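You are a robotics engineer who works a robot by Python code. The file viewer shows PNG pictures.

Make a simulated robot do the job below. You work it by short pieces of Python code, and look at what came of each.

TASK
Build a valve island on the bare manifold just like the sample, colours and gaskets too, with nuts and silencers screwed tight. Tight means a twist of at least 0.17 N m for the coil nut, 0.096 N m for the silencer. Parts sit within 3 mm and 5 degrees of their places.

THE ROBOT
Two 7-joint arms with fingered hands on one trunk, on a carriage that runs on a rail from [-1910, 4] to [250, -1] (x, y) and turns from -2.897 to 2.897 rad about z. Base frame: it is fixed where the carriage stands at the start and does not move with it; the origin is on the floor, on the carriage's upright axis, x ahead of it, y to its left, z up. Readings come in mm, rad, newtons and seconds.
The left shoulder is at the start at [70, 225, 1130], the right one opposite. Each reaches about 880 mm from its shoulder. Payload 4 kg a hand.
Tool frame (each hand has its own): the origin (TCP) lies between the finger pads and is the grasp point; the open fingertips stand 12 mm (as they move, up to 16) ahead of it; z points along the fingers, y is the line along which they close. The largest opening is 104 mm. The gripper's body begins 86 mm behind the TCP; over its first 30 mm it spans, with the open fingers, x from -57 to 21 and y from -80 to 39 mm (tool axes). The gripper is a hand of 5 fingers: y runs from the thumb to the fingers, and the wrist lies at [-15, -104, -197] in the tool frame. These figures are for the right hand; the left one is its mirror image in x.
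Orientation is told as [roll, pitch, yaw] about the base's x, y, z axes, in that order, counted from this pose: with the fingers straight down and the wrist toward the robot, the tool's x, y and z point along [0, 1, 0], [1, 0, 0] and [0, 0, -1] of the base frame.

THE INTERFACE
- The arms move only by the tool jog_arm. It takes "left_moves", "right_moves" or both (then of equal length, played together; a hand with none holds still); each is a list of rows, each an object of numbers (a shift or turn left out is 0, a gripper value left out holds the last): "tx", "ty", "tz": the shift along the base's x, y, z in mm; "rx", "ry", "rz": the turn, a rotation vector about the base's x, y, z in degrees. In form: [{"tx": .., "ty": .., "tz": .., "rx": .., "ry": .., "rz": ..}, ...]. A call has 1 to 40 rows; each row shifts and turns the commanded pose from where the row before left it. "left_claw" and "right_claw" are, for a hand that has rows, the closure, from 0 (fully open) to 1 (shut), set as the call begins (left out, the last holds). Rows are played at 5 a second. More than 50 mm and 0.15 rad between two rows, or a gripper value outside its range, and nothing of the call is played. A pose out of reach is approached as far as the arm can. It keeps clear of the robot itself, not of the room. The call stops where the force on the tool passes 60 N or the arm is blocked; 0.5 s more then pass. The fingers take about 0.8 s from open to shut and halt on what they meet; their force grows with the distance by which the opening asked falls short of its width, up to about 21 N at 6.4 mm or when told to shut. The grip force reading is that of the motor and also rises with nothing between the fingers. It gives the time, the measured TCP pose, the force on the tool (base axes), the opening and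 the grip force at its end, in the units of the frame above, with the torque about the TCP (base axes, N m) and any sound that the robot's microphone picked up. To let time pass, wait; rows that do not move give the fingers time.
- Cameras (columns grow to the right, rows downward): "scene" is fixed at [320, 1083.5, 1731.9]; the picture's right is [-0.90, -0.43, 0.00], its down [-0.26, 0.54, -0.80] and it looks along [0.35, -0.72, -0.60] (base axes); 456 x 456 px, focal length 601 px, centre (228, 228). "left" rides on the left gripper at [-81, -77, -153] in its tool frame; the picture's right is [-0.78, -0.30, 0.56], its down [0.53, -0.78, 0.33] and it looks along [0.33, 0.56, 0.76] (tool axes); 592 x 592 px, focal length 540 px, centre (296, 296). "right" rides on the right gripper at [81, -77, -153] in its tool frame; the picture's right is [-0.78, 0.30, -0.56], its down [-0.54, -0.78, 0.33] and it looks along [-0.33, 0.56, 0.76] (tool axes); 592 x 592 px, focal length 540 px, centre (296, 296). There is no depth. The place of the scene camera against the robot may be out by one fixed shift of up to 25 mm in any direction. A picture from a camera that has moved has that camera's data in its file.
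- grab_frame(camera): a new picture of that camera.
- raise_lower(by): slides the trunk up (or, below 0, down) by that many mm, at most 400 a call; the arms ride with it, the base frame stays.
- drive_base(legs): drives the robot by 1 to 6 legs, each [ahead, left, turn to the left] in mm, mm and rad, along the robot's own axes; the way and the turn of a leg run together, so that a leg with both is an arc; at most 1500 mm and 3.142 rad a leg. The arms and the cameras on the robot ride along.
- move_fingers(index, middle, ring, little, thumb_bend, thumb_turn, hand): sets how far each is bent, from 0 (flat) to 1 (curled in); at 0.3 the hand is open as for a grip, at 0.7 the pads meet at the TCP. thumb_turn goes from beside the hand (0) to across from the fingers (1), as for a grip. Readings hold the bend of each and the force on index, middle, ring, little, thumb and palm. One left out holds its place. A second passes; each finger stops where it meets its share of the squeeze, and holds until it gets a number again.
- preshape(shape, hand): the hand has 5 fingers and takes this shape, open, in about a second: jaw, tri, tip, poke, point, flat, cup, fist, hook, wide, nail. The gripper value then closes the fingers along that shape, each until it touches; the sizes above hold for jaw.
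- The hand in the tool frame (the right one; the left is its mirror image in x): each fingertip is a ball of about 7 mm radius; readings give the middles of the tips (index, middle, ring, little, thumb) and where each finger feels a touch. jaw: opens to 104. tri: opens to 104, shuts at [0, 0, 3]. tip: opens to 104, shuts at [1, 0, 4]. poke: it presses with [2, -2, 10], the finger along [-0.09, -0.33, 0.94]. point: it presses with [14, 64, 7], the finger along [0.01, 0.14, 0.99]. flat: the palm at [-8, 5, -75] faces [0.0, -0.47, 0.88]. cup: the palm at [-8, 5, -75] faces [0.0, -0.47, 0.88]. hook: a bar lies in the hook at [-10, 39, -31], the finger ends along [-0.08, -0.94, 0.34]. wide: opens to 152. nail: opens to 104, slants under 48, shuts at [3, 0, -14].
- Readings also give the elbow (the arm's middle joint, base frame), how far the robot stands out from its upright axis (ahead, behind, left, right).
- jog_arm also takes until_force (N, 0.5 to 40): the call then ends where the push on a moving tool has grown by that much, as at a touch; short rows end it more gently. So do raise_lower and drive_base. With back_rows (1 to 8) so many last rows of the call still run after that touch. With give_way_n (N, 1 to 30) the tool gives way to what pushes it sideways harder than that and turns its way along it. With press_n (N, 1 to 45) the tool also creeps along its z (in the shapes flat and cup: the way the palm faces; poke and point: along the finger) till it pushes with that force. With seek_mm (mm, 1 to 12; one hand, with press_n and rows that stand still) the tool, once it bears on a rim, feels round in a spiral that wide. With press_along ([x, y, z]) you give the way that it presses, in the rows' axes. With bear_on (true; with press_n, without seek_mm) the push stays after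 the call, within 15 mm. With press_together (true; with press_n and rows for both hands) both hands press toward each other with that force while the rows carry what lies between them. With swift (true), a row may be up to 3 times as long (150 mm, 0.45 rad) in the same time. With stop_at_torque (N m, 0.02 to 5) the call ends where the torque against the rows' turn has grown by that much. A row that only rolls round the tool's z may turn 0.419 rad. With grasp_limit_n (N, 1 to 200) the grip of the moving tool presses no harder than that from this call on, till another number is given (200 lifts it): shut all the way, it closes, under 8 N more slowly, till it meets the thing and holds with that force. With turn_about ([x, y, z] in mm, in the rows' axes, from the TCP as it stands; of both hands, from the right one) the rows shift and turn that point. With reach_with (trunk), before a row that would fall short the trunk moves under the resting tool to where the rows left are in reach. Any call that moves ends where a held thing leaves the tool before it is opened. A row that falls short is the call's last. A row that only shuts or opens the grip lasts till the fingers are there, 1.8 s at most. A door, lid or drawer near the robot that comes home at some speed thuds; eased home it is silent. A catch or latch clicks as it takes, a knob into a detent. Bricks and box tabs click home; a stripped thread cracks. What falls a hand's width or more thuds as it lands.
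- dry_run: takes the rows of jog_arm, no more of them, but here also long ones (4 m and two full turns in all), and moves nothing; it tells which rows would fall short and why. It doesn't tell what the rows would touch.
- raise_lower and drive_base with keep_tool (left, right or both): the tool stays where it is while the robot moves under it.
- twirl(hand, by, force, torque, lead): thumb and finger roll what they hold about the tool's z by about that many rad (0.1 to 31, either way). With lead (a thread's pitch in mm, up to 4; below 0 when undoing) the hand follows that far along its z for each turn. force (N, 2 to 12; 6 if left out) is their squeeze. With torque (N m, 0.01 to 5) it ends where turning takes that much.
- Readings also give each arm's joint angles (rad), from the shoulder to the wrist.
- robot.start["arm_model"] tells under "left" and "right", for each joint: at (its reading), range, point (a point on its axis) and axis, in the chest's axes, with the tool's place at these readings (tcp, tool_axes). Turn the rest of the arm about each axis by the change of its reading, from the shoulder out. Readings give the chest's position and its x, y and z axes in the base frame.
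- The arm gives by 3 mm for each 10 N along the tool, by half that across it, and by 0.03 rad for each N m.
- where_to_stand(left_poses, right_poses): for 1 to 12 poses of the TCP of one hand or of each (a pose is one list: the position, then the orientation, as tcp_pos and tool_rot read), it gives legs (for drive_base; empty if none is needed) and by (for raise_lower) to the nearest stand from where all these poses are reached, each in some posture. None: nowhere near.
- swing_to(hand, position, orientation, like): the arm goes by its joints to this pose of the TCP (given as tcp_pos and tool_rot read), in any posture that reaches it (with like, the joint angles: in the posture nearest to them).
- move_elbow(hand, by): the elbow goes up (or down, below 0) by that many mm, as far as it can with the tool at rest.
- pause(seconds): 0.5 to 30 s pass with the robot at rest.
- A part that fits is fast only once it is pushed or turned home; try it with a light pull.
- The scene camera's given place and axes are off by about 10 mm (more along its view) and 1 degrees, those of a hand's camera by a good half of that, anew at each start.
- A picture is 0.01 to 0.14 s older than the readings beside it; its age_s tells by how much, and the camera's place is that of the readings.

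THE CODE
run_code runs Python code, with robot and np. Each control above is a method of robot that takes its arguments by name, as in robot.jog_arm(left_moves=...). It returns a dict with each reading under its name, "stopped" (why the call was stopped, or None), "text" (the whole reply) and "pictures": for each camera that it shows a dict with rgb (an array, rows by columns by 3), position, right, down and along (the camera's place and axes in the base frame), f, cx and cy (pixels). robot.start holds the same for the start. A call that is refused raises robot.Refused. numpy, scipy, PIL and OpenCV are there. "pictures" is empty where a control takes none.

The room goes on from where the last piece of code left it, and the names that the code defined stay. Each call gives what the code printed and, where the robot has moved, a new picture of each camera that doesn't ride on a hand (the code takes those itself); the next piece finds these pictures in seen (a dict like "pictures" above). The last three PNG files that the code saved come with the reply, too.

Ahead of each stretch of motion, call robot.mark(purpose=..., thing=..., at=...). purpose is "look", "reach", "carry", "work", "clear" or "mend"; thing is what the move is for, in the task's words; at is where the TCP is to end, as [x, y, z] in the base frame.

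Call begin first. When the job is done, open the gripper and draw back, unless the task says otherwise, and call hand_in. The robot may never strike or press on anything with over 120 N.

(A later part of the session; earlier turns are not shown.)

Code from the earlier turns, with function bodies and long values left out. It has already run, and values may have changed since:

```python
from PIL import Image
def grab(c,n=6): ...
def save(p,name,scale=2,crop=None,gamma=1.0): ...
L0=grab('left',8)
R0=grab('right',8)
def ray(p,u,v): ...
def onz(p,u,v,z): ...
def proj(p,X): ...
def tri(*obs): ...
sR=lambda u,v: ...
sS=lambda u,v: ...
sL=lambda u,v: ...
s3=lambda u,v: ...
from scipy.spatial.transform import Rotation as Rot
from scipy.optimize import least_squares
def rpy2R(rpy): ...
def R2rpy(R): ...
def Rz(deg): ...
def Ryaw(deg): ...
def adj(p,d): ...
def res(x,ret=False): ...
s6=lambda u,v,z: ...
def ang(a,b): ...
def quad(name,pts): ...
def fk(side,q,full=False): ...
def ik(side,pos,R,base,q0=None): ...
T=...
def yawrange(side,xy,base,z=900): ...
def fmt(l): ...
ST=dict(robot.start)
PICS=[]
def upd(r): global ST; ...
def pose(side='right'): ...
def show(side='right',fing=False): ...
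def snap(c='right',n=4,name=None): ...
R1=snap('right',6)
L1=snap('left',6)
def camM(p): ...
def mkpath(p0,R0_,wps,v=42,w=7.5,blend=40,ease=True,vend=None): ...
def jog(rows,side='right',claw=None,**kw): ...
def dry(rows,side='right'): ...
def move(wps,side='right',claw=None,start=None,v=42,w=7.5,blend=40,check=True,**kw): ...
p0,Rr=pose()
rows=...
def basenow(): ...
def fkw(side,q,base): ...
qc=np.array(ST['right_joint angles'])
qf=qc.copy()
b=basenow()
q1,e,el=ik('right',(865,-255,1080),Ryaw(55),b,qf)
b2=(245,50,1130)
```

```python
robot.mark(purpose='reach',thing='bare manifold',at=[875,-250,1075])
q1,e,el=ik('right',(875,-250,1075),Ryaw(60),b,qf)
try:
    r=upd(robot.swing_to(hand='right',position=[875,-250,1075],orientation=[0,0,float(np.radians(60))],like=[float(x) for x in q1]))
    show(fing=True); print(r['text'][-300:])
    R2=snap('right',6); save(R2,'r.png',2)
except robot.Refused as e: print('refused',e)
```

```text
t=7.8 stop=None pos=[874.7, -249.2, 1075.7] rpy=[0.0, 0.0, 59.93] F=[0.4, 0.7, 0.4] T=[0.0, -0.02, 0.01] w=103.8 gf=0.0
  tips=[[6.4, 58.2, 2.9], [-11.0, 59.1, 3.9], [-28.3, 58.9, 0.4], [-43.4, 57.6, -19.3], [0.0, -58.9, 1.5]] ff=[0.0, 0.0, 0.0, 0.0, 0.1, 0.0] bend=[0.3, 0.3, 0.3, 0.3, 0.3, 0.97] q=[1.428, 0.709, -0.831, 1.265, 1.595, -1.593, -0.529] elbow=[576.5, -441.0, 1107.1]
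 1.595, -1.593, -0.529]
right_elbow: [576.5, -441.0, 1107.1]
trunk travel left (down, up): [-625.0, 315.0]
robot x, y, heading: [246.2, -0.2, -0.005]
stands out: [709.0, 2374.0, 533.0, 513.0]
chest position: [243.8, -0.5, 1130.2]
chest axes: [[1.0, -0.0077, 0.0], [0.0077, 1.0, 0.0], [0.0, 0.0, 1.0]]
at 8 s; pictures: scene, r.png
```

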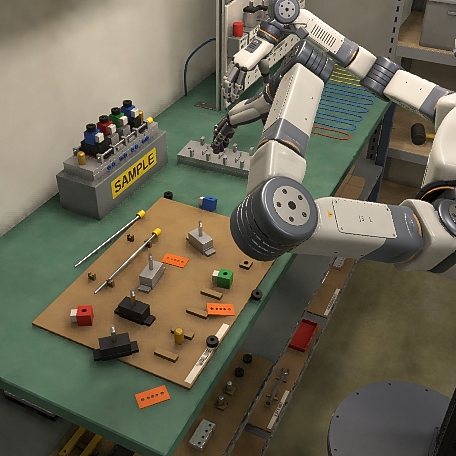

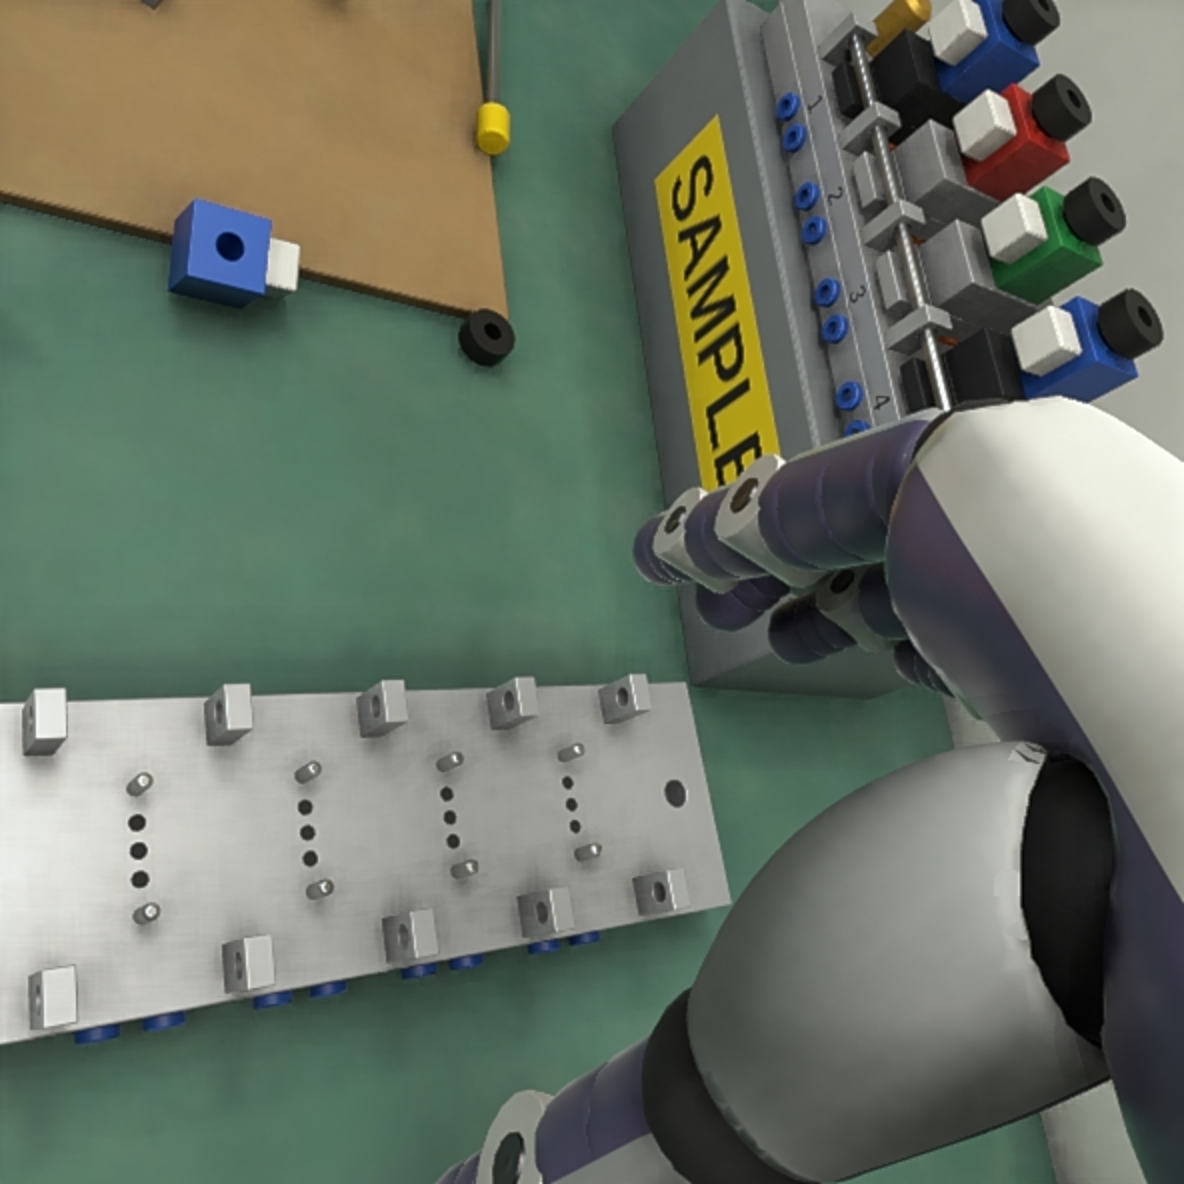

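```python
from scipy.ndimage import map_coordinates, gaussian_filter
from PIL import ImageDraw
# model primitives: ('L',a,b) line ; ('C',centre,normal,r[,a0,a1]) circle ; ('Y',a,b,r) cylinder silhouette ; optional polarity as last dict
def sample_prims(prims,campos,step=2.0):
    Ps=[];Ts=[];ids=[]
    for k,pr in enumerate(prims):
        if pr[0]=='L':
            a,b,n=np.array(pr[1],float),np.array(pr[2],float),pr[3]
            s=np.linspace(0.12,0.88,n)[:,None]; Ps.append(a+(b-a)*s);Ts.append(np.tile(b-a,(n,1))/np.linalg.norm(b-a))
        elif pr[0]=='C':
            c,e1,e2,r,n=np.array(pr[1],float),np.array(pr[2],float),np.array(pr[3],float),pr[4],pr[5]
            a0,a1=(pr[6],pr[7]) if len(pr)>6 else (0,360)
            t=np.radians(a0+(a1-a0)*(np.arange(n)+.5)/n)[:,None]
            Ps.append(c+r*(np.cos(t)*e1+np.sin(t)*e2));Ts.append(-np.sin(t)*e1+np.cos(t)*e2)
        elif pr[0]=='Y':
            a,b,r,n=np.array(pr[1],float),np.array(pr[2],float),pr[3],pr[4]
            ax=(b-a)/np.linalg.norm(b-a); v=campos-a; v=v-ax*(v@ax); D=np.linalg.norm(v); v/=D; w=np.cross(ax,v)
            s=np.linspace(0.08,0.92,n)[:,None]; c=r/D; sn=np.sqrt(1-c*c)
            Ps.append(np.vstack([a+(b-a)*s+r*(c*v+sn*w),a+(b-a)*s+r*(c*v-sn*w)]));Ts.append(np.vstack([np.tile(ax,(n,1)),np.tile(-ax,(n,1))]))
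        ids+= [k]*len(Ps[-1])
    return np.vstack(Ps),np.vstack(Ts),np.array(ids)
def cproj(Xc,f=540.4,c=296.): return np.stack([c+f*Xc[...,0]/Xc[...,2],c+f*Xc[...,1]/Xc[...,2]],-1)
def find_edges(p,uv,nrm,rad,chan=None,minmag=3.0):
    img=p['rgb'] if chan is None else chan
    if img.ndim==2: img=img[...,None]
    s=np.arange(-rad-1,rad+1.01,0.25); tan=np.stack([-nrm[:,1],nrm[:,0]],1)
    prof=0
    for o in (-0.5,0,0.5):
        q=uv[:,None,:]+s[None,:,None]*nrm[:,None,:]+o*tan[:,None,:]-0.5
        prof=prof+np.stack([map_coordinates(img[...,c],[q[...,1],q[...,0]],order=1,mode='nearest') for c in range(img.shape[2])],-1)/3
    g=gaussian_filter(prof,(0,2.0,0),order=(0,1,0))*4
    mag=np.sqrt((g**2).mean(-1)); m=mag.copy(); m[:,:4]=0; m[:,-4:]=0
    loc=(m[:,1:-1]>=mag[:,:-2])&(m[:,1:-1]>=mag[:,2:]); m[:,1:-1]*=loc
    i=np.argmax(m*np.exp(-0.5*(s/(rad*1.0))**2),1); i=np.clip(i,1,len(s)-2); k=np.arange(len(uv))
    a,b,c=mag[k,i-1],mag[k,i],mag[k,i+1]; den=a-2*b+c
    off=s[i]+0.25*np.where(den<0,0.5*(a-c)/np.minimum(den,-1e-9),0)
    H=img.shape[0]
    ok=(m[k,i]>minmag)&(uv>3).all(1)&(uv<H-3).all(1)
    if p.get('mask') is not None:
        ij=np.clip(uv.astype(int),0,H-1); ok&=~p['mask'][ij[:,1],ij[:,0]]
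    return off,ok,b
def efit(views,x0,scale,prior=None,rads=(5,3,2,1.5),sig=0.3,verbose=True,minmag=3.0):
    """views: list of (pic, fn) ; fn(x)->(prims in object frame, Rco, tco) with Xc=Rco@X+tco"""
    x=np.array(x0,float)
    def pts(p,fn,x):
        prims,Rc_,tc=fn(x); P_,T_,ids=sample_prims(prims,-Rc_.T@tc)
        Xc=P_@Rc_.T+tc; uv=cproj(Xc,p['f'],p['cx']); uv2=cproj(Xc+0.05*T_@Rc_.T,p['f'],p['cx'])
        t=uv2-uv; t/=np.linalg.norm(t,axis=1,keepdims=True)+1e-12
        return uv,np.stack([t[:,1],-t[:,0]],1),ids
    for rad in rads:
        tg=[]
        for p,fn in views:
            uv,n,ids=pts(p,fn,x); off,ok,mag=find_edges(p,uv,n,rad,p.get('chan'),minmag); tg.append((uv+off[:,None]*n,n,ok,ids))
        sg=max(sig,rad/5)
        def f(x):
            r=[]
            for (p,fn),(t,n,ok,ids) in zip(views,tg):
                uv,_,_=pts(p,fn,x); e=((uv-t)*n).sum(1)[ok]/sg
                r.append(np.sign(e)*np.sqrt(np.log1p(e*e)))
            if prior is not None: r.append(np.atleast_1d(prior(x)))
            return np.concatenate(r)
        s=least_squares(f,x,x_scale=scale,max_nfev=25); x=s.x
    info=[]
    for (p,fn),(t,n,ok,ids) in zip(views,tg):
        uv,_,_=pts(p,fn,x); e=((uv-t)*n).sum(1); info.append(dict(uv=uv,t=t,ok=ok,e=e,ids=ids))
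        if verbose: print('  view',p.get('idx'),'n',ok.sum(),'/',len(ok),'med',round(float(np.median(np.abs(e[ok]))),3) if ok.any() else None,'inl',round(float((np.abs(e[ok])<0.6).mean()),2) if ok.any() else None)
    try: sd=np.sqrt(np.diag(np.linalg.inv(s.jac.T@s.jac)))
    except Exception: sd=None
    return x,sd,info
def overlay(p,name,infos=(),scale=3,crop=None,pts=(),gamma=1.0,margin=25):
    if isinstance(infos,dict): infos=[infos]
    H=p['rgb'].shape[0]
    if crop is None:
        if infos:
            U=np.vstack([i['uv'] for i in infos]); U=np.clip(U,0,H)
            crop=(max(0,int(U[:,0].min()-margin)),max(0,int(U[:,1].min()-margin)),min(H,int(U[:,0].max()+margin)),min(H,int(U[:,1].max()+margin)))
            scale=min(8,1100/max(crop[2]-crop[0],crop[3]-crop[1]))
        else: crop=(0,0,H,H)
    a=255*(np.clip(p['rgb'],0,255)/255)**gamma
    im=Image.fromarray((a+.5).astype(np.uint8)).crop(crop); im=im.resize((int(im.width*scale),int(im.height*scale)),Image.BICUBIC); d=ImageDraw.Draw(im)
    for i in infos:
        for uv,ok,e in zip(i['uv'],i['ok'],i['e']):
            x,y=(uv-crop[:2])*scale; d.ellipse([x-1.3,y-1.3,x+1.3,y+1.3],fill=((0,255,0) if abs(e)<0.6 else (255,0,0)) if ok else (0,120,255))
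    for uv in pts:
        x,y=(np.array(uv)-crop[:2])*scale; d.line([x-7,y,x+7,y],fill=(255,0,255)); d.line([x,y-7,x,y+7],fill=(255,0,255))
    im.save(name); return crop,scale
EX,EY,EZ=np.eye(3)
def se3(v): return Rot.from_rotvec(v[3:6]).as_matrix(),np.array(v[:3])
# point-based start
pp={0:{(0,1):(460,762),(0,0):(498,787),(0,-1):(537,813),(1,1):(556,586),(1,-1):(628,637),(2,1):(642,428),(2,-1):(710,479),(3,1):(721,286),(3,-1):(785,335)}}
ptsR0={k:(95+u/5,v/5) for k,(u,v) in pp[0].items()}
ptsR1={k:(u/4,120+v/4) for k,(u,v) in {(0,1):(99,1045),(0,-1):(195,1086),(1,1):(248,787),(1,-1):(335,831),(2,1):(377,565),(2,-1):(456,608),(3,1):(490,370),(3,-1):(563,413)}.items()}
ptsR2={k:(u/2,v/2) for k,(u,v) in {(0,1):(137,822),(0,-1):(140,879),(1,1):(305,807),(1,-1):(310,858),(2,1):(446,794),(2,-1):(453,841),(3,1):(567,782),(3,-1):(574,826)}.items()}
for k in ptsR1: print(k,tri((R0,*ptsR0[k]),(R1,*ptsR1[k]),(R2,*ptsR2[k])))
for n,a,b_,c in [('holeF',(822,183),(623,221),(675,793)),('farL',(678,5),(466,44),(685,682)),('farR',(1003,270),(830,284),(731,905)),('pin0L top',(433,697),(47,1003),(144,780)),('pin0R top',(606,816),(267,1101),(152,912)),('pin3L top',(704,221),(459,319),(577,750)),('lug4L',(676,90),(429,180),(623,697)),('lug4R',(955,318),(751,379),(659,891)),('lug3L',(592,226),(308,366),(509,701)),('lug3R',(890,458),(657,567),(542,912))]:
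    print(n,tri(sR(*a),(R1,b_[0]/4,120+b_[1]/4),(R2,c[0]/2,c[1]/2)))
```

```text
(0, 1) (array([ 837.36, -220.63,  891.46]), [0.8, 3.2, 2.6])
(0, -1) (array([ 838.26, -236.81,  891.69]), [0.8, 3.2, 2.5])
(1, 1) (array([ 887.88, -217.96,  891.57]), [0.7, 3.3, 2.6])
(1, -1) (array([ 888.45, -234.13,  892.1 ]), [0.7, 3.2, 2.7])
(2, 1) (array([ 937.97, -215.29,  891.92]), [0.6, 3.2, 2.7])
(2, -1) (array([ 938.9 , -231.48,  892.04]), [0.7, 3.3, 2.7])
(3, 1) (array([ 988.  , -212.61,  892.45]), [0.6, 3.2, 2.7])
(3, -1) (array([ 988.53, -228.82,  892.96]), [0.6, 3.1, 2.6])
holeF (array([1038.47, -218.18,  892.39]), [0.6, 3.3, 2.7])
farL (array([1052.81, -172.56,  892.61]), [0.7, 3.1, 2.6])
farR (array([1056.92, -262.38,  893.54]), [0.5, 3.4, 3.0])
pin0L top (array([ 836.95, -210.37,  901.47]), [0.8, 3.2, 2.6])
pin0R top (array([ 839.08, -246.88,  901.14]), [0.7, 3.4, 2.8])
pin3L top (array([ 987.34, -202.65,  902.6 ]), [0.6, 3.3, 2.7])
lug4L (array([1007.42, -183.69,  907.88]), [0.5, 3.5, 3.0])
lug4R (array([1011.5 , -255.78,  907.73]), [0.6, 3.1, 2.7])
lug3L (array([ 957.77, -186.04,  906.86]), [0.6, 3.4, 2.9])
lug3R (array([ 961.59, -258.43,  907.08]), [0.7, 3.4, 2.8])
at 8 s; pictures: none, as the robot has not moved
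```

```python
def handmask(p,poly):
    m=Image.new('L',(592,592),0); ImageDraw.Draw(m).polygon([tuple(q) for q in poly],fill=1); return np.array(m)>0
JAWPOLY=[(310,270),(322,250),(385,220),(470,195),(535,192),(592,225),(592,592),(212,592),(245,540),(320,500),(345,450),(400,398),(470,365),(440,340),(385,338),(342,315),(315,295)]
for p in (R0,R1,R2): p['mask']=handmask(p,JAWPOLY)
MD=dict(h=8.,rh=2.2,L=142.,W=45.,xs=125.,rs=4.5,py=18.,rp=2.4,ph=10.,ly=36.,lw=7.5,lt=4.,lh=22.,hz=15.,rl=3.5)
STX=[-75,-25,25,75]
def man_prims(D,cam,ports=(0,1,2,3),pins=(0,1,2,3),lugs=True,sil=(-1,1),edges=True,lugholes=True):
    pr=[]
    for i in ports:
        for k in(-1,0,1): pr.append(('C',(STX[i],k*D['h'],0),EX,EY,D['rh'],10))
    for s in sil: pr.append(('C',(s*D['xs'],0,0),EX,EY,D['rs'],20))
    L,W=D['L'],D['W']
    if edges:
        for s in(-1,1):
            pr.append(('L',(s*L,-W,0),(s*L,W,0),20))
            for x0,x1 in[(-L,-110),(-88,-62),(-38,-12),(12,38),(62,88),(110,L)]: pr.append(('L',(x0,s*W,0),(x1,s*W,0),5))
    for i in pins:
        for s in(-1,1): pr.append(('Y',(STX[i],s*D['py'],1),(STX[i],s*D['py'],D['ph']-2.5),D['rp'],3))
    if lugs:
        for x in(-100,-50,0,50,100):
            for s in(-1,1):
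                y=s*D['ly'];t=D['lt'];w=D['lw'];H=D['lh']; fx=x+t*np.sign(cam[0]-x)
                pr.append(('L',(fx,y-w,H),(fx,y+w,H),4))
                if lugholes: pr.append(('C',(fx,y,D['hz']),EY,EZ,D['rl'],8))
                pr.append(('L',(fx,y-w,0),(fx,y-w,H),3));pr.append(('L',(fx,y+w,0),(fx,y+w,H),3));pr.append(('L',(fx,y-w,0),(fx,y+w,0),3))
                pr.append(('L',(x-t,y-w,H),(x+t,y-w,H),2));pr.append(('L',(x-t,y+w,H),(x+t,y+w,H),2));pr.append(('L',(2*x-fx,y-w,H),(2*x-fx,y+w,H),3))
    return pr
def pnp(obj,uv,R_i,t_i):
    def f(v):
        dR,dt=se3(v); return (cproj(obj@(R_i@dR).T+t_i+dt)-uv).ravel()
    s=least_squares(f,np.zeros(6),x_scale=[1,1,1,.01,.01,.01]); dR,dt=se3(s.x); return R_i@dR,t_i+dt,np.sqrt(np.mean(s.fun**2))
Rm0,tm0=Rz(3.1),np.array([913.2,-223.4,892.])
init=[]
for p,pt,ex in((R0,ptsR0,[(822/5+95,183/5),(678/5+95,1),(1003/5+95,54)]),(R1,ptsR1,[(623/4,120+221/4),(466/4,131),(830/4,191)]),(R2,ptsR2,[(337.5,396.5),(342.5,341),(365.5,452.5)])):
    obj=np.array([(STX[i],8*k,0) for i,k in pt]+[(125,0,0),(142,45,0),(142,-45,0)],float); uv=np.array(list(pt.values())+ex)
    M=camM(p); init.append(pnp(obj,uv,M.T@Rm0,M.T@(tm0-p['position']))); print(init[-1][2])
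keys=list(MD)
def mkfn(j):
    def fn(x):
        D=dict(zip(keys,x[18:])); dR,dt=se3(x[6*j:6*j+6]); R_=init[j][0]@dR;t_=init[j][1]+dt
        return man_prims(D,-init[j][0].T@init[j][1]),R_,t_
    return fn
x0=np.r_[np.zeros(18),list(MD.values())]
x,sd,info=efit([(p,mkfn(j)) for j,p in enumerate((R0,R1,R2))],x0,[1,1,1,.003,.003,.003]*3+[1]*len(keys),rads=(2.5,2,1.5,1.2))
print(dict(zip(keys,np.round(x[18:],2).tolist())))
overlay(R2,'a.png',info[2]);overlay(R1,'b.png',info[1])
```

```text
0.18716007246005845
0.19200250015212775
0.13485945476930247
  view 2 n 532 / 588 med 0.149 inl 0.94
  view 3 n 438 / 588 med 0.1 inl 0.95
  view 5 n 477 / 588 med 0.129 inl 0.94
{'h': 8.0, 'rh': 2.31, 'L': 141.93, 'W': 44.83, 'xs': 124.74, 'rs': 5.28, 'py': 18.46, 'rp': 2.07, 'ph': 154.46, 'ly': 36.01, 'lw': 6.8, 'lt': 3.82, 'lh': 20.97, 'hz': 15.06, 'rl': 3.39}
at 8 s; pictures: a.png, b.png
```

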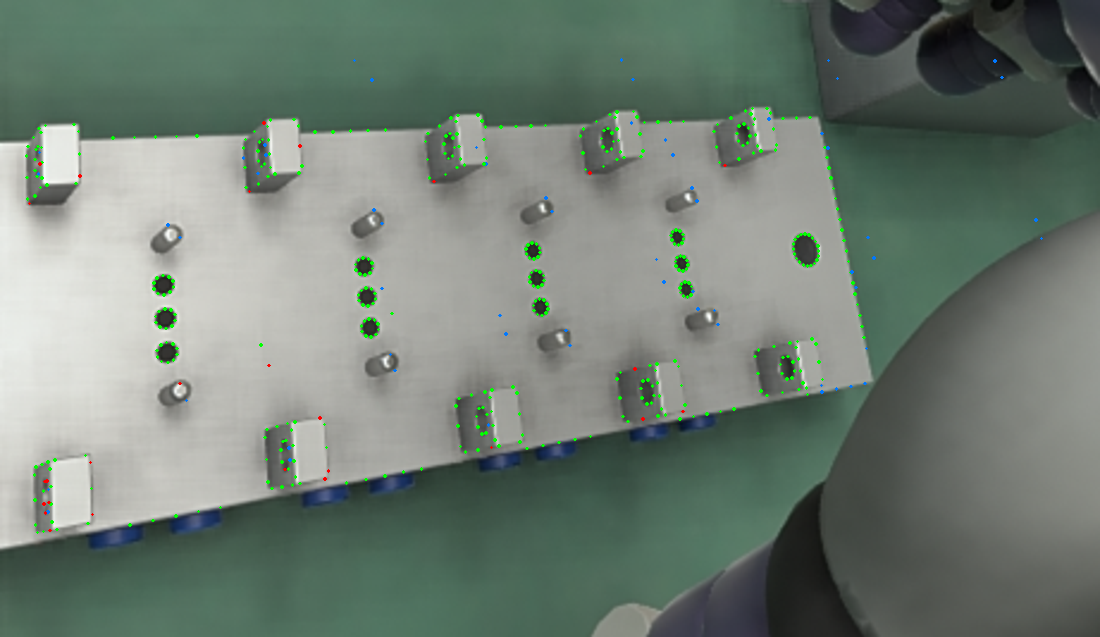

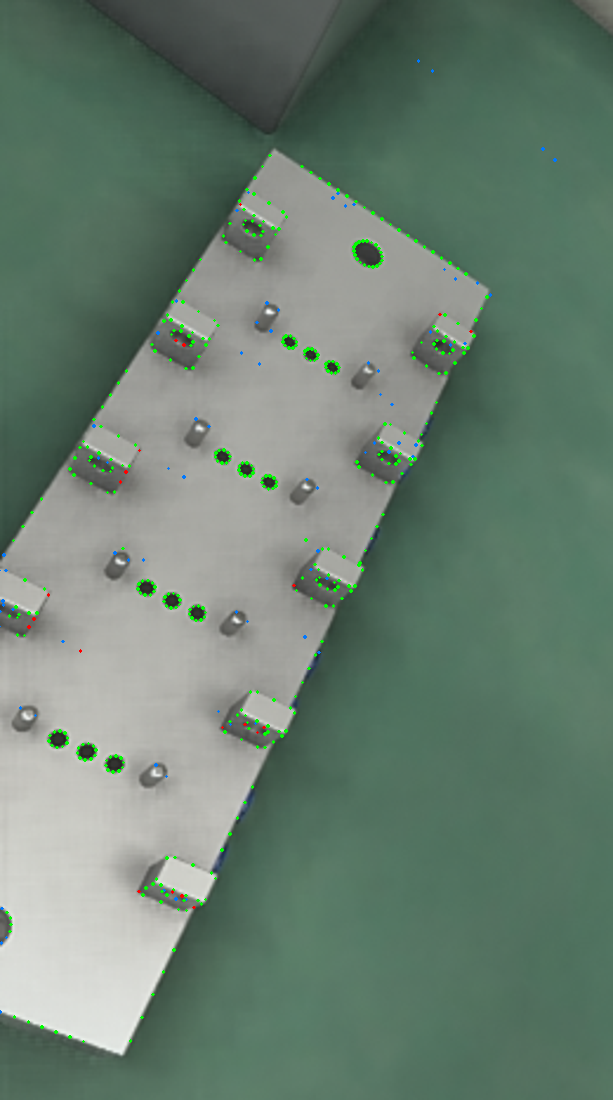

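```python
MD.update(h=8.,rh=2.3,L=142.,W=44.9,xs=124.9,rs=5.3,py=18.,rp=2.4,ph=10.,ly=36.,lw=6.85,lt=3.85,lh=21.,hz=15.,rl=3.4)
MOBS=[]
for j,p in enumerate((R0,R1,R2)):
    dR,dt=se3(x[6*j:6*j+6]); MOBS.append((p,init[j][0]@dR,init[j][1]+dt,0))
robot.mark(purpose='reach',thing='bare manifold',at=[913,-223,965])
move([((913,-223,965),Ryaw(93))])
R3=snap('right',6); R3['mask']=handmask(R3,JAWPOLY); save(R3,'r.png',2)
```

```text
t=9.5 stop=None pos=[914.3, -222.5, 964.7] rpy=[0.23, 0.11, 92.93] F=[-0.3, 0.0, 1.0] T=[0.02, -0.03, 0.0] w=103.8 gf=0.0
  >> ["right joints allow a turn about the tool's z of: [3.665, -0.175]"]
at 10 s; pictures: scene, r.png
```

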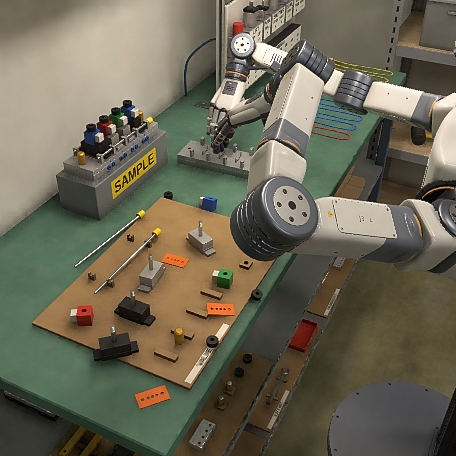

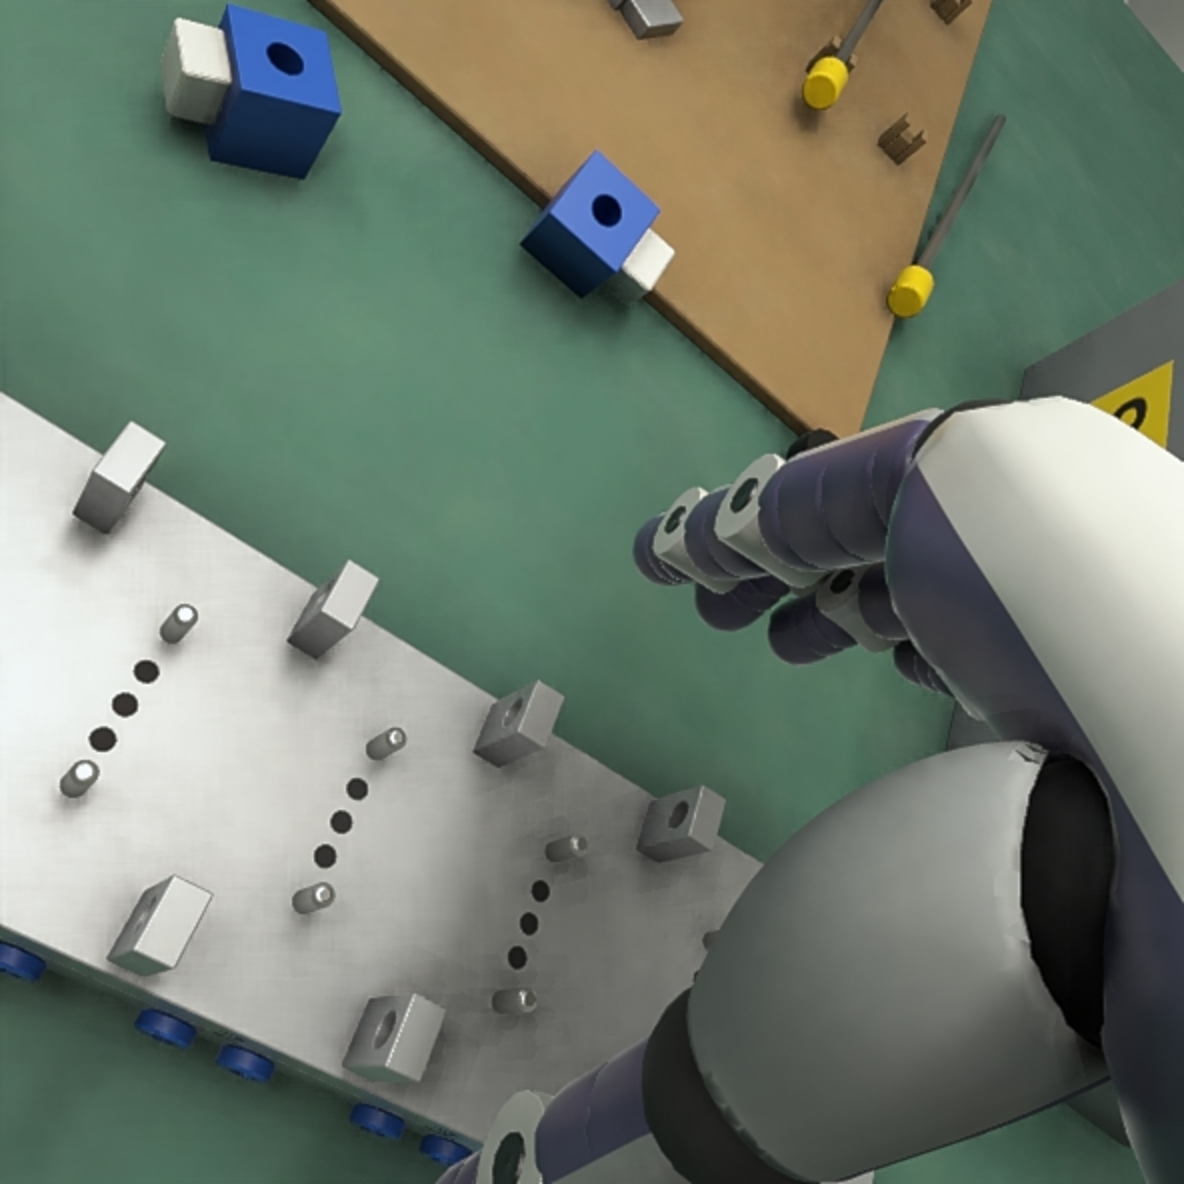

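```python
def fit_obj(p,primfn,R_i,t_i,rads=(5,3,2,1.5),prior=None,verbose=True,minmag=3.0):
    cam=-R_i.T@t_i; pr=primfn(cam)
    def fn(x):
        dR,dt=se3(x); return pr,R_i@dR,t_i+R_i@dt
    x,sd,info=efit([(p,fn)],np.zeros(6),[1,1,1,.005,.005,.005],rads=rads,prior=prior,verbose=verbose,minmag=minmag)
    _,R_,t_=fn(x); return R_,t_,sd,info[0]
obj=np.array([(-75,8,0),(-75,-8,0),(-25,8,0),(-25,-8,0),(25,8,0),(25,-8,0),(-100,43,21),(0,-43,21)],float)[:6]
uv=np.array([(146,671),(103,739),(357,789),(325,856),(541,891),(517,957)])/2
M=camM(R3); Ri,ti,e=pnp(obj,uv,M.T@Rm0,M.T@(tm0-R3['position'])); print(e)
R_,t_,sd,inf=fit_obj(R3,lambda c:man_prims(MD,c),Ri,ti,rads=(3,2,1.5)); print(sd)
MOBS.append((R3,R_,t_,0)); overlay(R3,'a.png',inf)
def nominal():
    ps=[p for p in PICS if p['cam']=='right']
    t=np.mean([p['R'].T@(p['position']-p['tcp']) for p in ps],0); R=Rot.from_matrix(np.array([p['R'].T@camM(p) for p in ps])).mean().as_matrix()
    return R,t
Rn,tn=nominal(); print(tn,Rn.T)
def toolpose(p):
    # mean of the TCP reading and of the camera reading
    R2_=camM(p)@Rn.T; R=Rot.from_matrix(np.array([p['R'],R2_])).mean().as_matrix()
    t=0.5*(p['tcp']+p['position']-R@tn); return R,t
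def calib(extra=None,verbose=True):
    ng=max(o[3] for o in MOBS)+1
    x0=np.zeros(6+3*ng+1); x0[6]=892
    for g in range(ng):
        p,Rc_,tc,_=[o for o in MOBS if o[3]==g][0]; Rt,tt=toolpose(p); Rw=Rt@Rn@Rc_; tw=Rt@(Rn@tc+tn)+tt
        x0[7+3*g:10+3*g]=tw[0],tw[1],np.arctan2(Rw[1,0],Rw[0,0])
    def f(x,ret=False):
        Rx=Rot.from_rotvec(x[3:6]).as_matrix()@Rn; tx=tn+x[:3]; r=[];out=[]
        for p,Rc_,tc,g in MOBS:
            Rw=Rz(np.degrees(x[9+3*g])); tw=np.array([x[7+3*g],x[8+3*g],x[6]])
            Rcw=Rw@Rc_.T; pc=tw-Rcw@tc
            Rt=Rcw@Rx.T; tt=pc-Rt@tx
            Rr,tr=toolpose(p); e1=tt-tr; e2=Rot.from_matrix(Rt@Rr.T).as_rotvec(); out.append((p['idx'],e1,np.degrees(e2)))
            r+=list(e1/0.7)+list(e2/0.0025)
        r+=list(x[:3]/3.5)+list(x[3:6]/0.007)
        if extra is not None: r+=list(extra(Rx,tx))
        return (Rx,tx,out) if ret else np.array(r)
    s=least_squares(f,x0,x_scale=[1,1,1,.003,.003,.003,1]+[1,1,.003]*ng)
    Rx,tx,out=f(s.x,True)
    if verbose:
        print('cost',round(s.cost,1),'dt',s.x[:3],'drot deg',np.degrees(s.x[3:6]),'ztop',round(s.x[6],2),'man',[(round(s.x[7+3*g],1),round(s.x[8+3*g],1),round(np.degrees(s.x[9+3*g]),2)) for g in range(ng)])
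        print('sd',np.sqrt(np.diag(np.linalg.inv(s.jac.T@s.jac)))[:7]*[1,1,1,57.3,57.3,57.3,1])
        if verbose>1:
            for o in out: print(o)
    return Rx,tx,s.x
RX,TX,cx_=calib(verbose=2)
tips=np.array(R3['tips']); 
overlay(R3,'b.png',crop=(290,210,490,370),scale=6,pts=cproj((tips-TX)@RX),gamma=0.6)
print(cproj((tips-TX)@RX),cproj((tips-tn)@Rn))
```

```text
0.12653084028459133
  view 6 n 320 / 588 med 0.256 inl 0.87
[0.02 0.03 0.07 0.   0.   0.  ]
[  81.72  -77.59 -151.52] [[-0.78  0.3  -0.56]
 [-0.54 -0.78  0.33]
 [-0.33  0.56  0.76]]
cost 6.6 dt [1.81 5.95 0.04] drot deg [-0.12  0.21 -0.28] ztop 895.44 man [(np.float64(915.3), np.float64(-219.2), np.float64(3.24))]
sd [0.75 0.62 3.5  0.07 0.07 0.21 3.52]
(2, array([ 0.11,  0.16, -0.72]), array([ 0.03,  0.08, -0.01]))
(3, array([-0.04, -0.1 ,  0.99]), array([-0.02,  0.16, -0.06]))
(5, array([ 0.34, -0.19, -0.28]), array([-0.01,  0.02,  0.01]))
(6, array([-0.42,  0.14,  0.02]), array([0.25, 0.  , 0.07]))
[[328.4  278.21]
 [359.48 300.64]
 [395.35 320.47]
 [456.4  328.05]
 [237.42 605.23]] [[327.03 261.71]
 [357.71 284.27]
 [393.12 303.98]
 [453.27 310.72]
 [238.34 576.59]]
at 10 s; pictures: a.png, b.png
```

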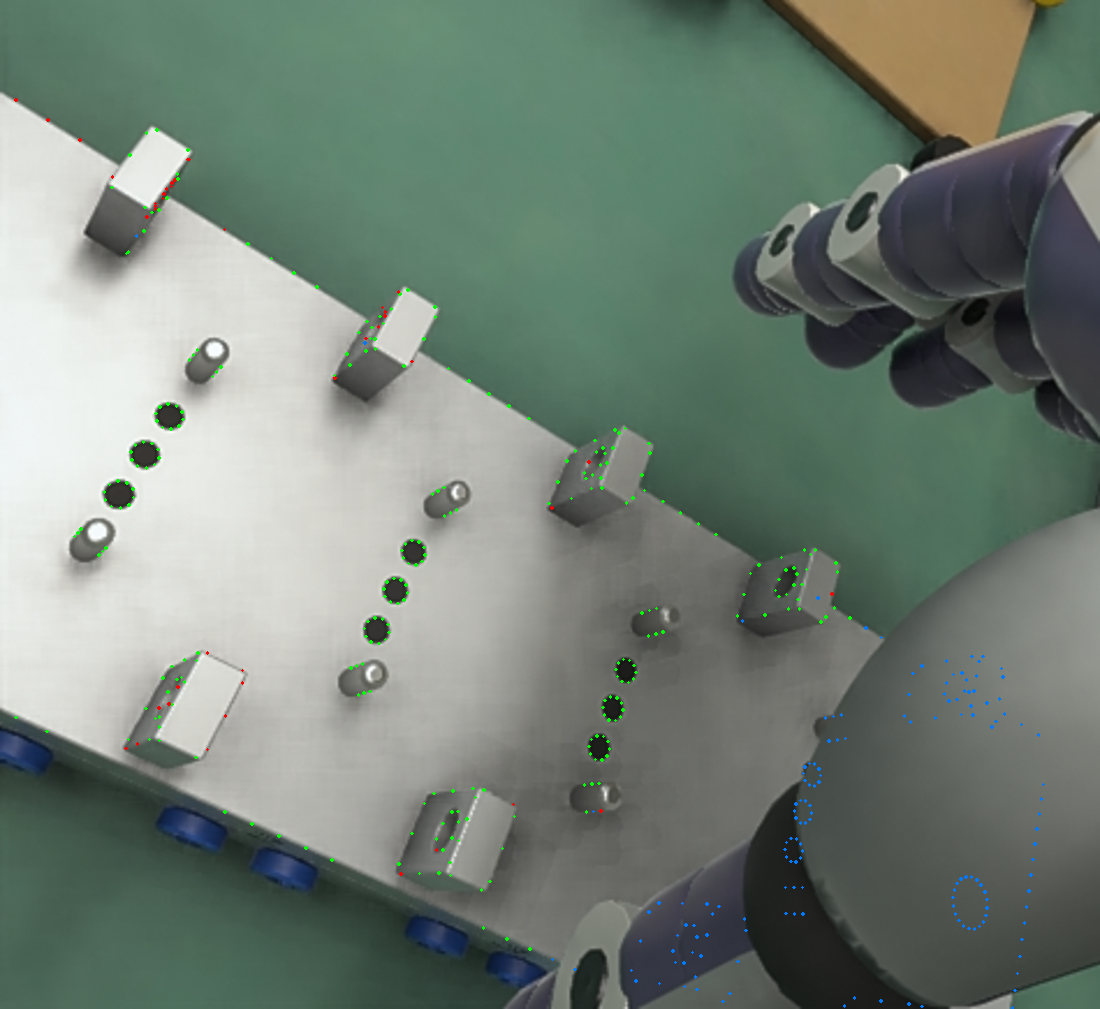

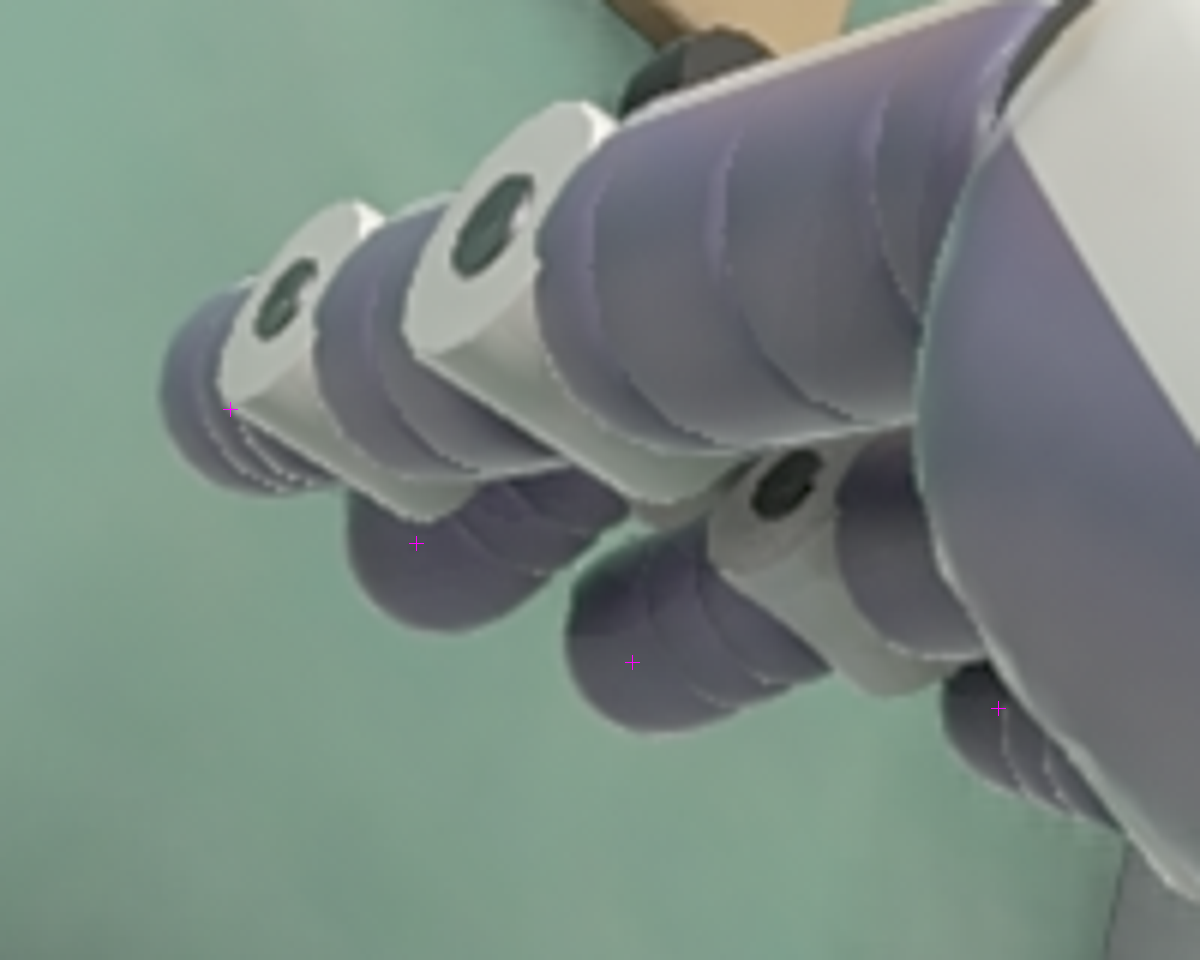

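```python
def circfit(p,c,r,a0,a1):
    x=np.array([*c,r],float)
    for rad in(3,2,1.5):
        t=np.radians(np.linspace(a0,a1,30)); n=np.stack([np.cos(t),np.sin(t)],1); uv=x[:2]+x[2]*n
        q=dict(p);q['mask']=None
        off,ok,_=find_edges(q,uv,n,rad); tg=(uv+off[:,None]*n)[ok]
        x=least_squares(lambda x:np.linalg.norm(tg-x[:2],axis=1)-x[2],x,loss='soft_l1',f_scale=.3).x
    return x
TIPOBS=[]
for p in (R0,R1,R3):
    cs=[circfit(p,(334.7,275.3),17.5,75,240),circfit(p,(364.2,299.2),16,60,190),circfit(p,(400.3,316.3),16,70,200)]
    print(cs)
for c,t in zip(cs,np.array(R3['tips'])[:3]): TIPOBS.append((t,c[:2]))
def tipextra(Rx,tx): return np.concatenate([(cproj((t-tx)@Rx)-uv)/1.5 for t,uv in TIPOBS])
RX,TX,cx_=calib(tipextra,2); print(tipextra(RX,TX)*1.5)
# lens check
data=[]
for p,Rc_,tc,g in MOBS:
    R_,t_,sd,inf=fit_obj(p,lambda c:man_prims(MD,c,lugholes=False),Rc_,tc,rads=(1.5,1.2),verbose=False)
    P_,T_,ids=sample_prims(man_prims(MD,-Rc_.T@tc,lugholes=False),-R_.T@t_)
    Xc=P_@R_.T+t_; t=cproj(Xc+.05*T_@R_.T)-cproj(Xc); t/=np.linalg.norm(t,axis=1,keepdims=True); n=np.stack([t[:,1],-t[:,0]],1)
    k=inf['ok']; data.append((P_[k],inf['t'][k],n[k],R_,t_))
def f(x,mask):
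    r=[]; c=x[24:]*mask
    for j,(P_,tg,n,R_,t_) in enumerate(data):
        dR,dt=se3(x[6*j:6*j+6]); Xc=P_@(R_@dR).T+t_+dt; m=Xc[:,:2]/Xc[:,2:]; m=m*(1+c[3]*(m**2).sum(1,keepdims=True))
        r.append(((296+c[1:3]+(540.4+c[0])*m-tg)*n).sum(1))
    return np.r_[np.concatenate(r),1e-3*x[24:]]
for mask in([0,0,0,0],[1,0,0,0],[0,0,0,1],[1,0,0,1],[1,1,1,1]):
    s=least_squares(f,np.zeros(28),args=(np.array(mask),),loss='cauchy',f_scale=.3,x_scale=[1,1,1,.003,.003,.003]*4+[1,1,1,.01]); print(mask,round(s.cost,2),np.round(s.x[24:],4).tolist())
```

```text
[array([333.59, 275.66,  17.33]), array([364.34, 299.05,  16.92]), array([400.  , 316.86,  16.03])]
[array([334.69, 275.1 ,  17.97]), array([364.35, 299.34,  16.57]), array([399.82, 316.66,  15.58])]
[array([334.5 , 274.92,  17.74]), array([364.34, 298.79,  16.61]), array([399.67, 316.53,  15.59])]
cost 8.1 dt [2.   5.75 2.98] drot deg [-0.11  0.21 -0.22] ztop 892.49 man [(np.float64(915.1), np.float64(-219.3), np.float64(3.18))]
sd [0.72 0.52 0.79 0.07 0.07 0.18 0.85]
(2, array([ 0.15,  0.2 , -0.72]), array([ 0.03,  0.08, -0.01]))
(3, array([-0.01, -0.3 ,  0.99]), array([-0.02,  0.15, -0.06]))
(5, array([ 0.37, -0.14, -0.28]), array([-0.01,  0.02,  0.01]))
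(6, array([-0.51,  0.24,  0.02]), array([0.25, 0.  , 0.07]))
[-1.31  0.13  0.08 -1.03  0.91  1.25]
[0, 0, 0, 0] 29.48 [0.0, 0.0, 0.0, 0.0]
[1, 0, 0, 0] 29.37 [-1.6223, 0.0, 0.0, 0.0]
[0, 0, 0, 1] 29.45 [0.0, 0.0, 0.0, -0.0014]
[1, 0, 0, 1] 29.16 [-3.1105, 0.0, 0.0, -0.0045]
[1, 1, 1, 1] 29.06 [-1.0965, 1.5945, -1.4144, -0.0048]
at 10 s; pictures: none, as the robot has not moved
```

```python
def campose(p):
    Rt,tt=toolpose(p); return Rt@RX,tt+Rt@TX
def cal(p):
    q=dict(p); Rc_,pc=campose(p); q['position']=pc; q['right'],q['down'],q['along']=Rc_.T; return q
print(tri((cal(R0),95+62/5,985/5),(cal(R0),95+62/5,985/5.0001)) if 0 else '')
p=cal(R0); Rw=Rz(3.18); tw=np.array([915.1,-219.3,892.5])
for H in (24,25,26,27,28): print(H,(proj(p,[tw+Rw@[-142,45,-H],tw+Rw@[-142,-45,-H]])-[95,0])*5)
robot.mark(purpose='reach',thing='bare manifold',at=[915,-219,888])
Rt,tt=toolpose(R3)
move([((915.1,-219.3,930),Ryaw(93.2)),((915.1,-219.3,888),None)],start=(tt,Rt),v=30,blend=25)
r=jog([{}],claw=1.0); show(fing=True); print(r['text'][-400:])
R4=snap('right',4); save(R4,'r.png',2)
```

```text
24 [[  59.96  976.41]
 [ 521.29 1258.14]]
25 [[  58.23  979.26]
 [ 518.96 1260.36]]
26 [[  56.51  982.11]
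 [ 516.63 1262.58]]
27 [[  54.8   984.94]
 [ 514.31 1264.78]]
28 [[  53.09  987.77]
 [ 512.   1266.98]]
t=10.7 stop=None pos=[914.9, -219.9, 885.8] rpy=[-0.29, -0.06, 93.39] F=[-0.7, 0.9, 0.5] T=[-0.01, -0.01, 0.05] w=103.8 gf=0.2
  >> ["right joints allow a turn about the tool's z of: [3.84, -0.175]"]
t=11.5 stop=None pos=[913.8, -219.4, 885.5] rpy=[-0.29, -0.06, 93.39] F=[-0.6, 1.6, 0.6] T=[0.05, -0.01, 0.07] w=85.4 gf=7.0
  tips=[[5.5, 53.5, 4.0], [-11.0, 51.3, 4.3], [-27.8, 50.6, -0.6], [-42.9, 51.1, -15.5], [-0.4, -50.5, 1.9]] ff=[0.0, 1.2, 1.2, 0.5, 1.2, 0.0] bend=[0.35, 0.36, 0.36, 0.37, 0.39, 0.98] q=[1.272, 0.419, -0.874, 0.71, 1.602, -1.627, -1.426] elbow=[618.5, -351.1, 1050.3]
, 0.419, -0.874, 0.71, 1.602, -1.627, -1.426]
right_elbow: [618.5, -351.1, 1050.3]
right joints allow a turn about the tool's z of: [3.84, -0.175]
trunk travel left (down, up): [-625.0, 315.0]
robot x, y, heading: [246.2, -0.2, -0.005]
stands out: [739.0, 2374.0, 533.0, 424.0]
chest position: [243.9, -0.1, 1130.2]
chest axes: [[1.0, -0.0076, -0.0001], [0.0076, 1.0, -0.0003], [0.0001, 0.0003, 1.0]]
at 11 s; pictures: scene, r.png
```

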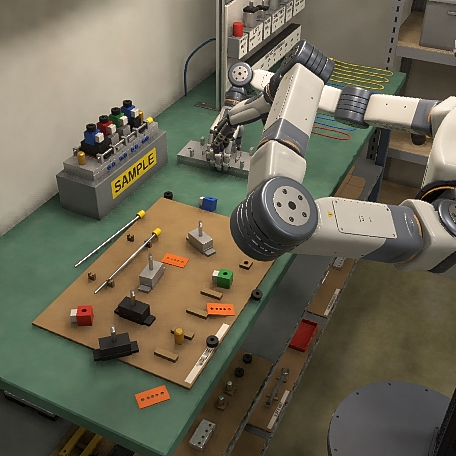

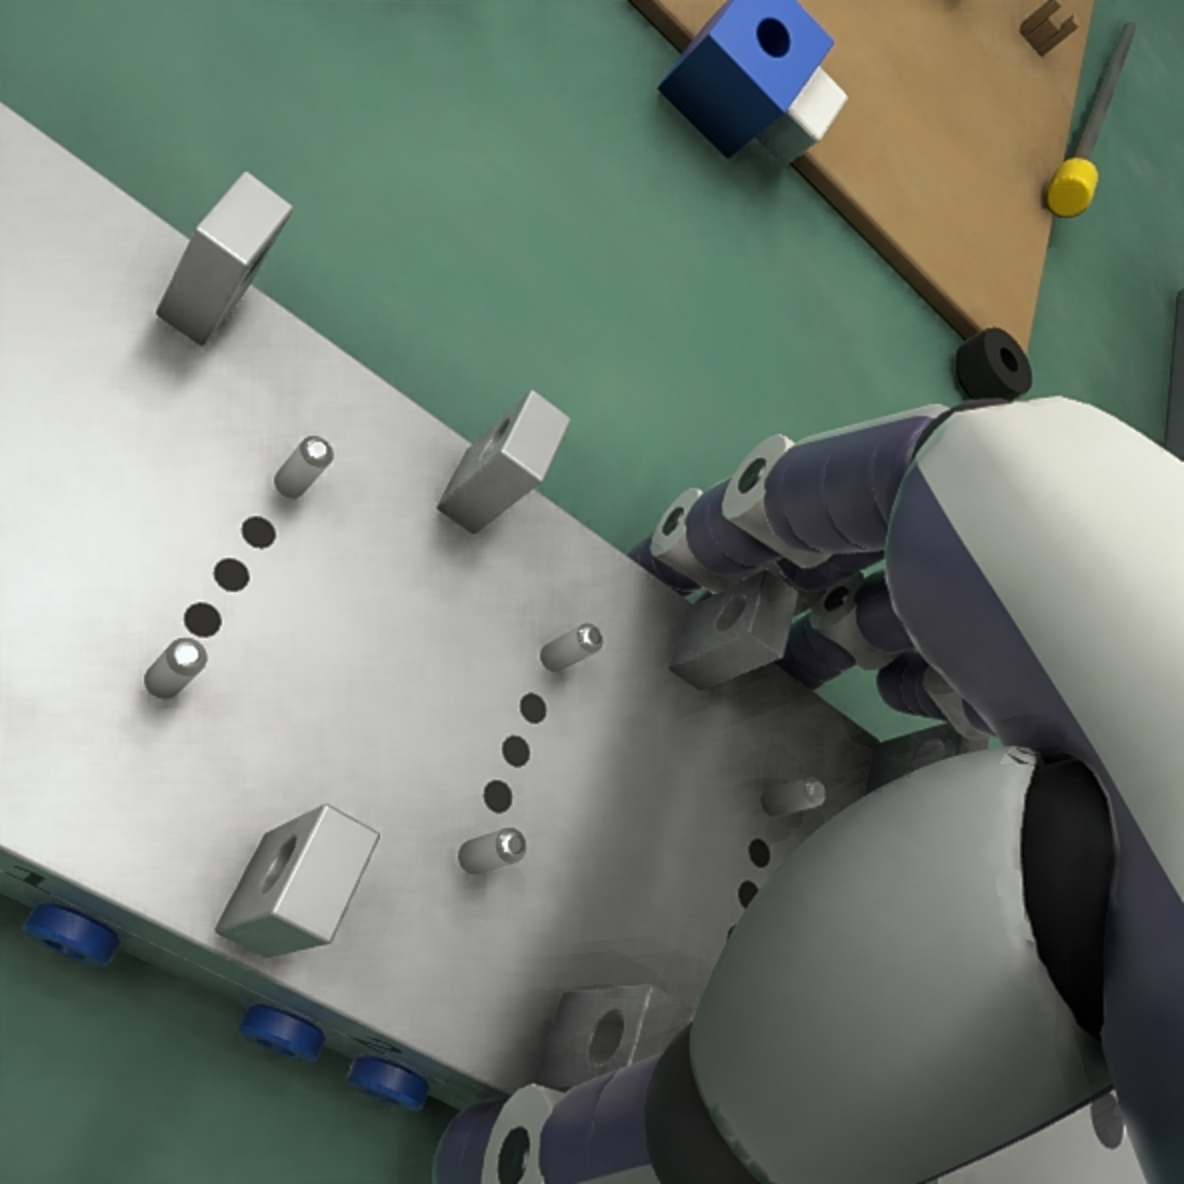

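```python
robot.mark(purpose='carry',thing='bare manifold',at=[878,-233,886])
p0,Rr=pose()
rows=mkpath(p0,Rr,[(p0+[-37,-14,0.5],Rz(-24)@Rr)],v=5,w=3,blend=8)
print(len(rows))
r=jog([{}]+rows,until_force=28); show(fing=True)
R5=snap('right',4); save(R5,'r.png',2)
```

```text
11
t=14.3 stop=None pos=[879.8, -235.7, 886.0] rpy=[-0.46, 0.17, 70.93] F=[6.4, 0.1, -2.9] T=[-0.06, -0.08, 1.03] w=84.4 gf=21.4
  tips=[[5.9, 50.5, 4.7], [-11.1, 52.4, 3.9], [-27.8, 53.8, -0.1], [-44.6, 48.2, -13.9], [-0.1, -49.0, 3.3]] ff=[11.8, 8.5, 5.1, 3.8, 23.2, 0.1] bend=[0.37, 0.35, 0.34, 0.39, 0.42, 0.98] q=[1.094, 0.688, -0.85, 1.251, 1.571, -1.379, -0.869] elbow=[560.9, -430.2, 1016.6]
at 14 s; pictures: scene, r.png
```

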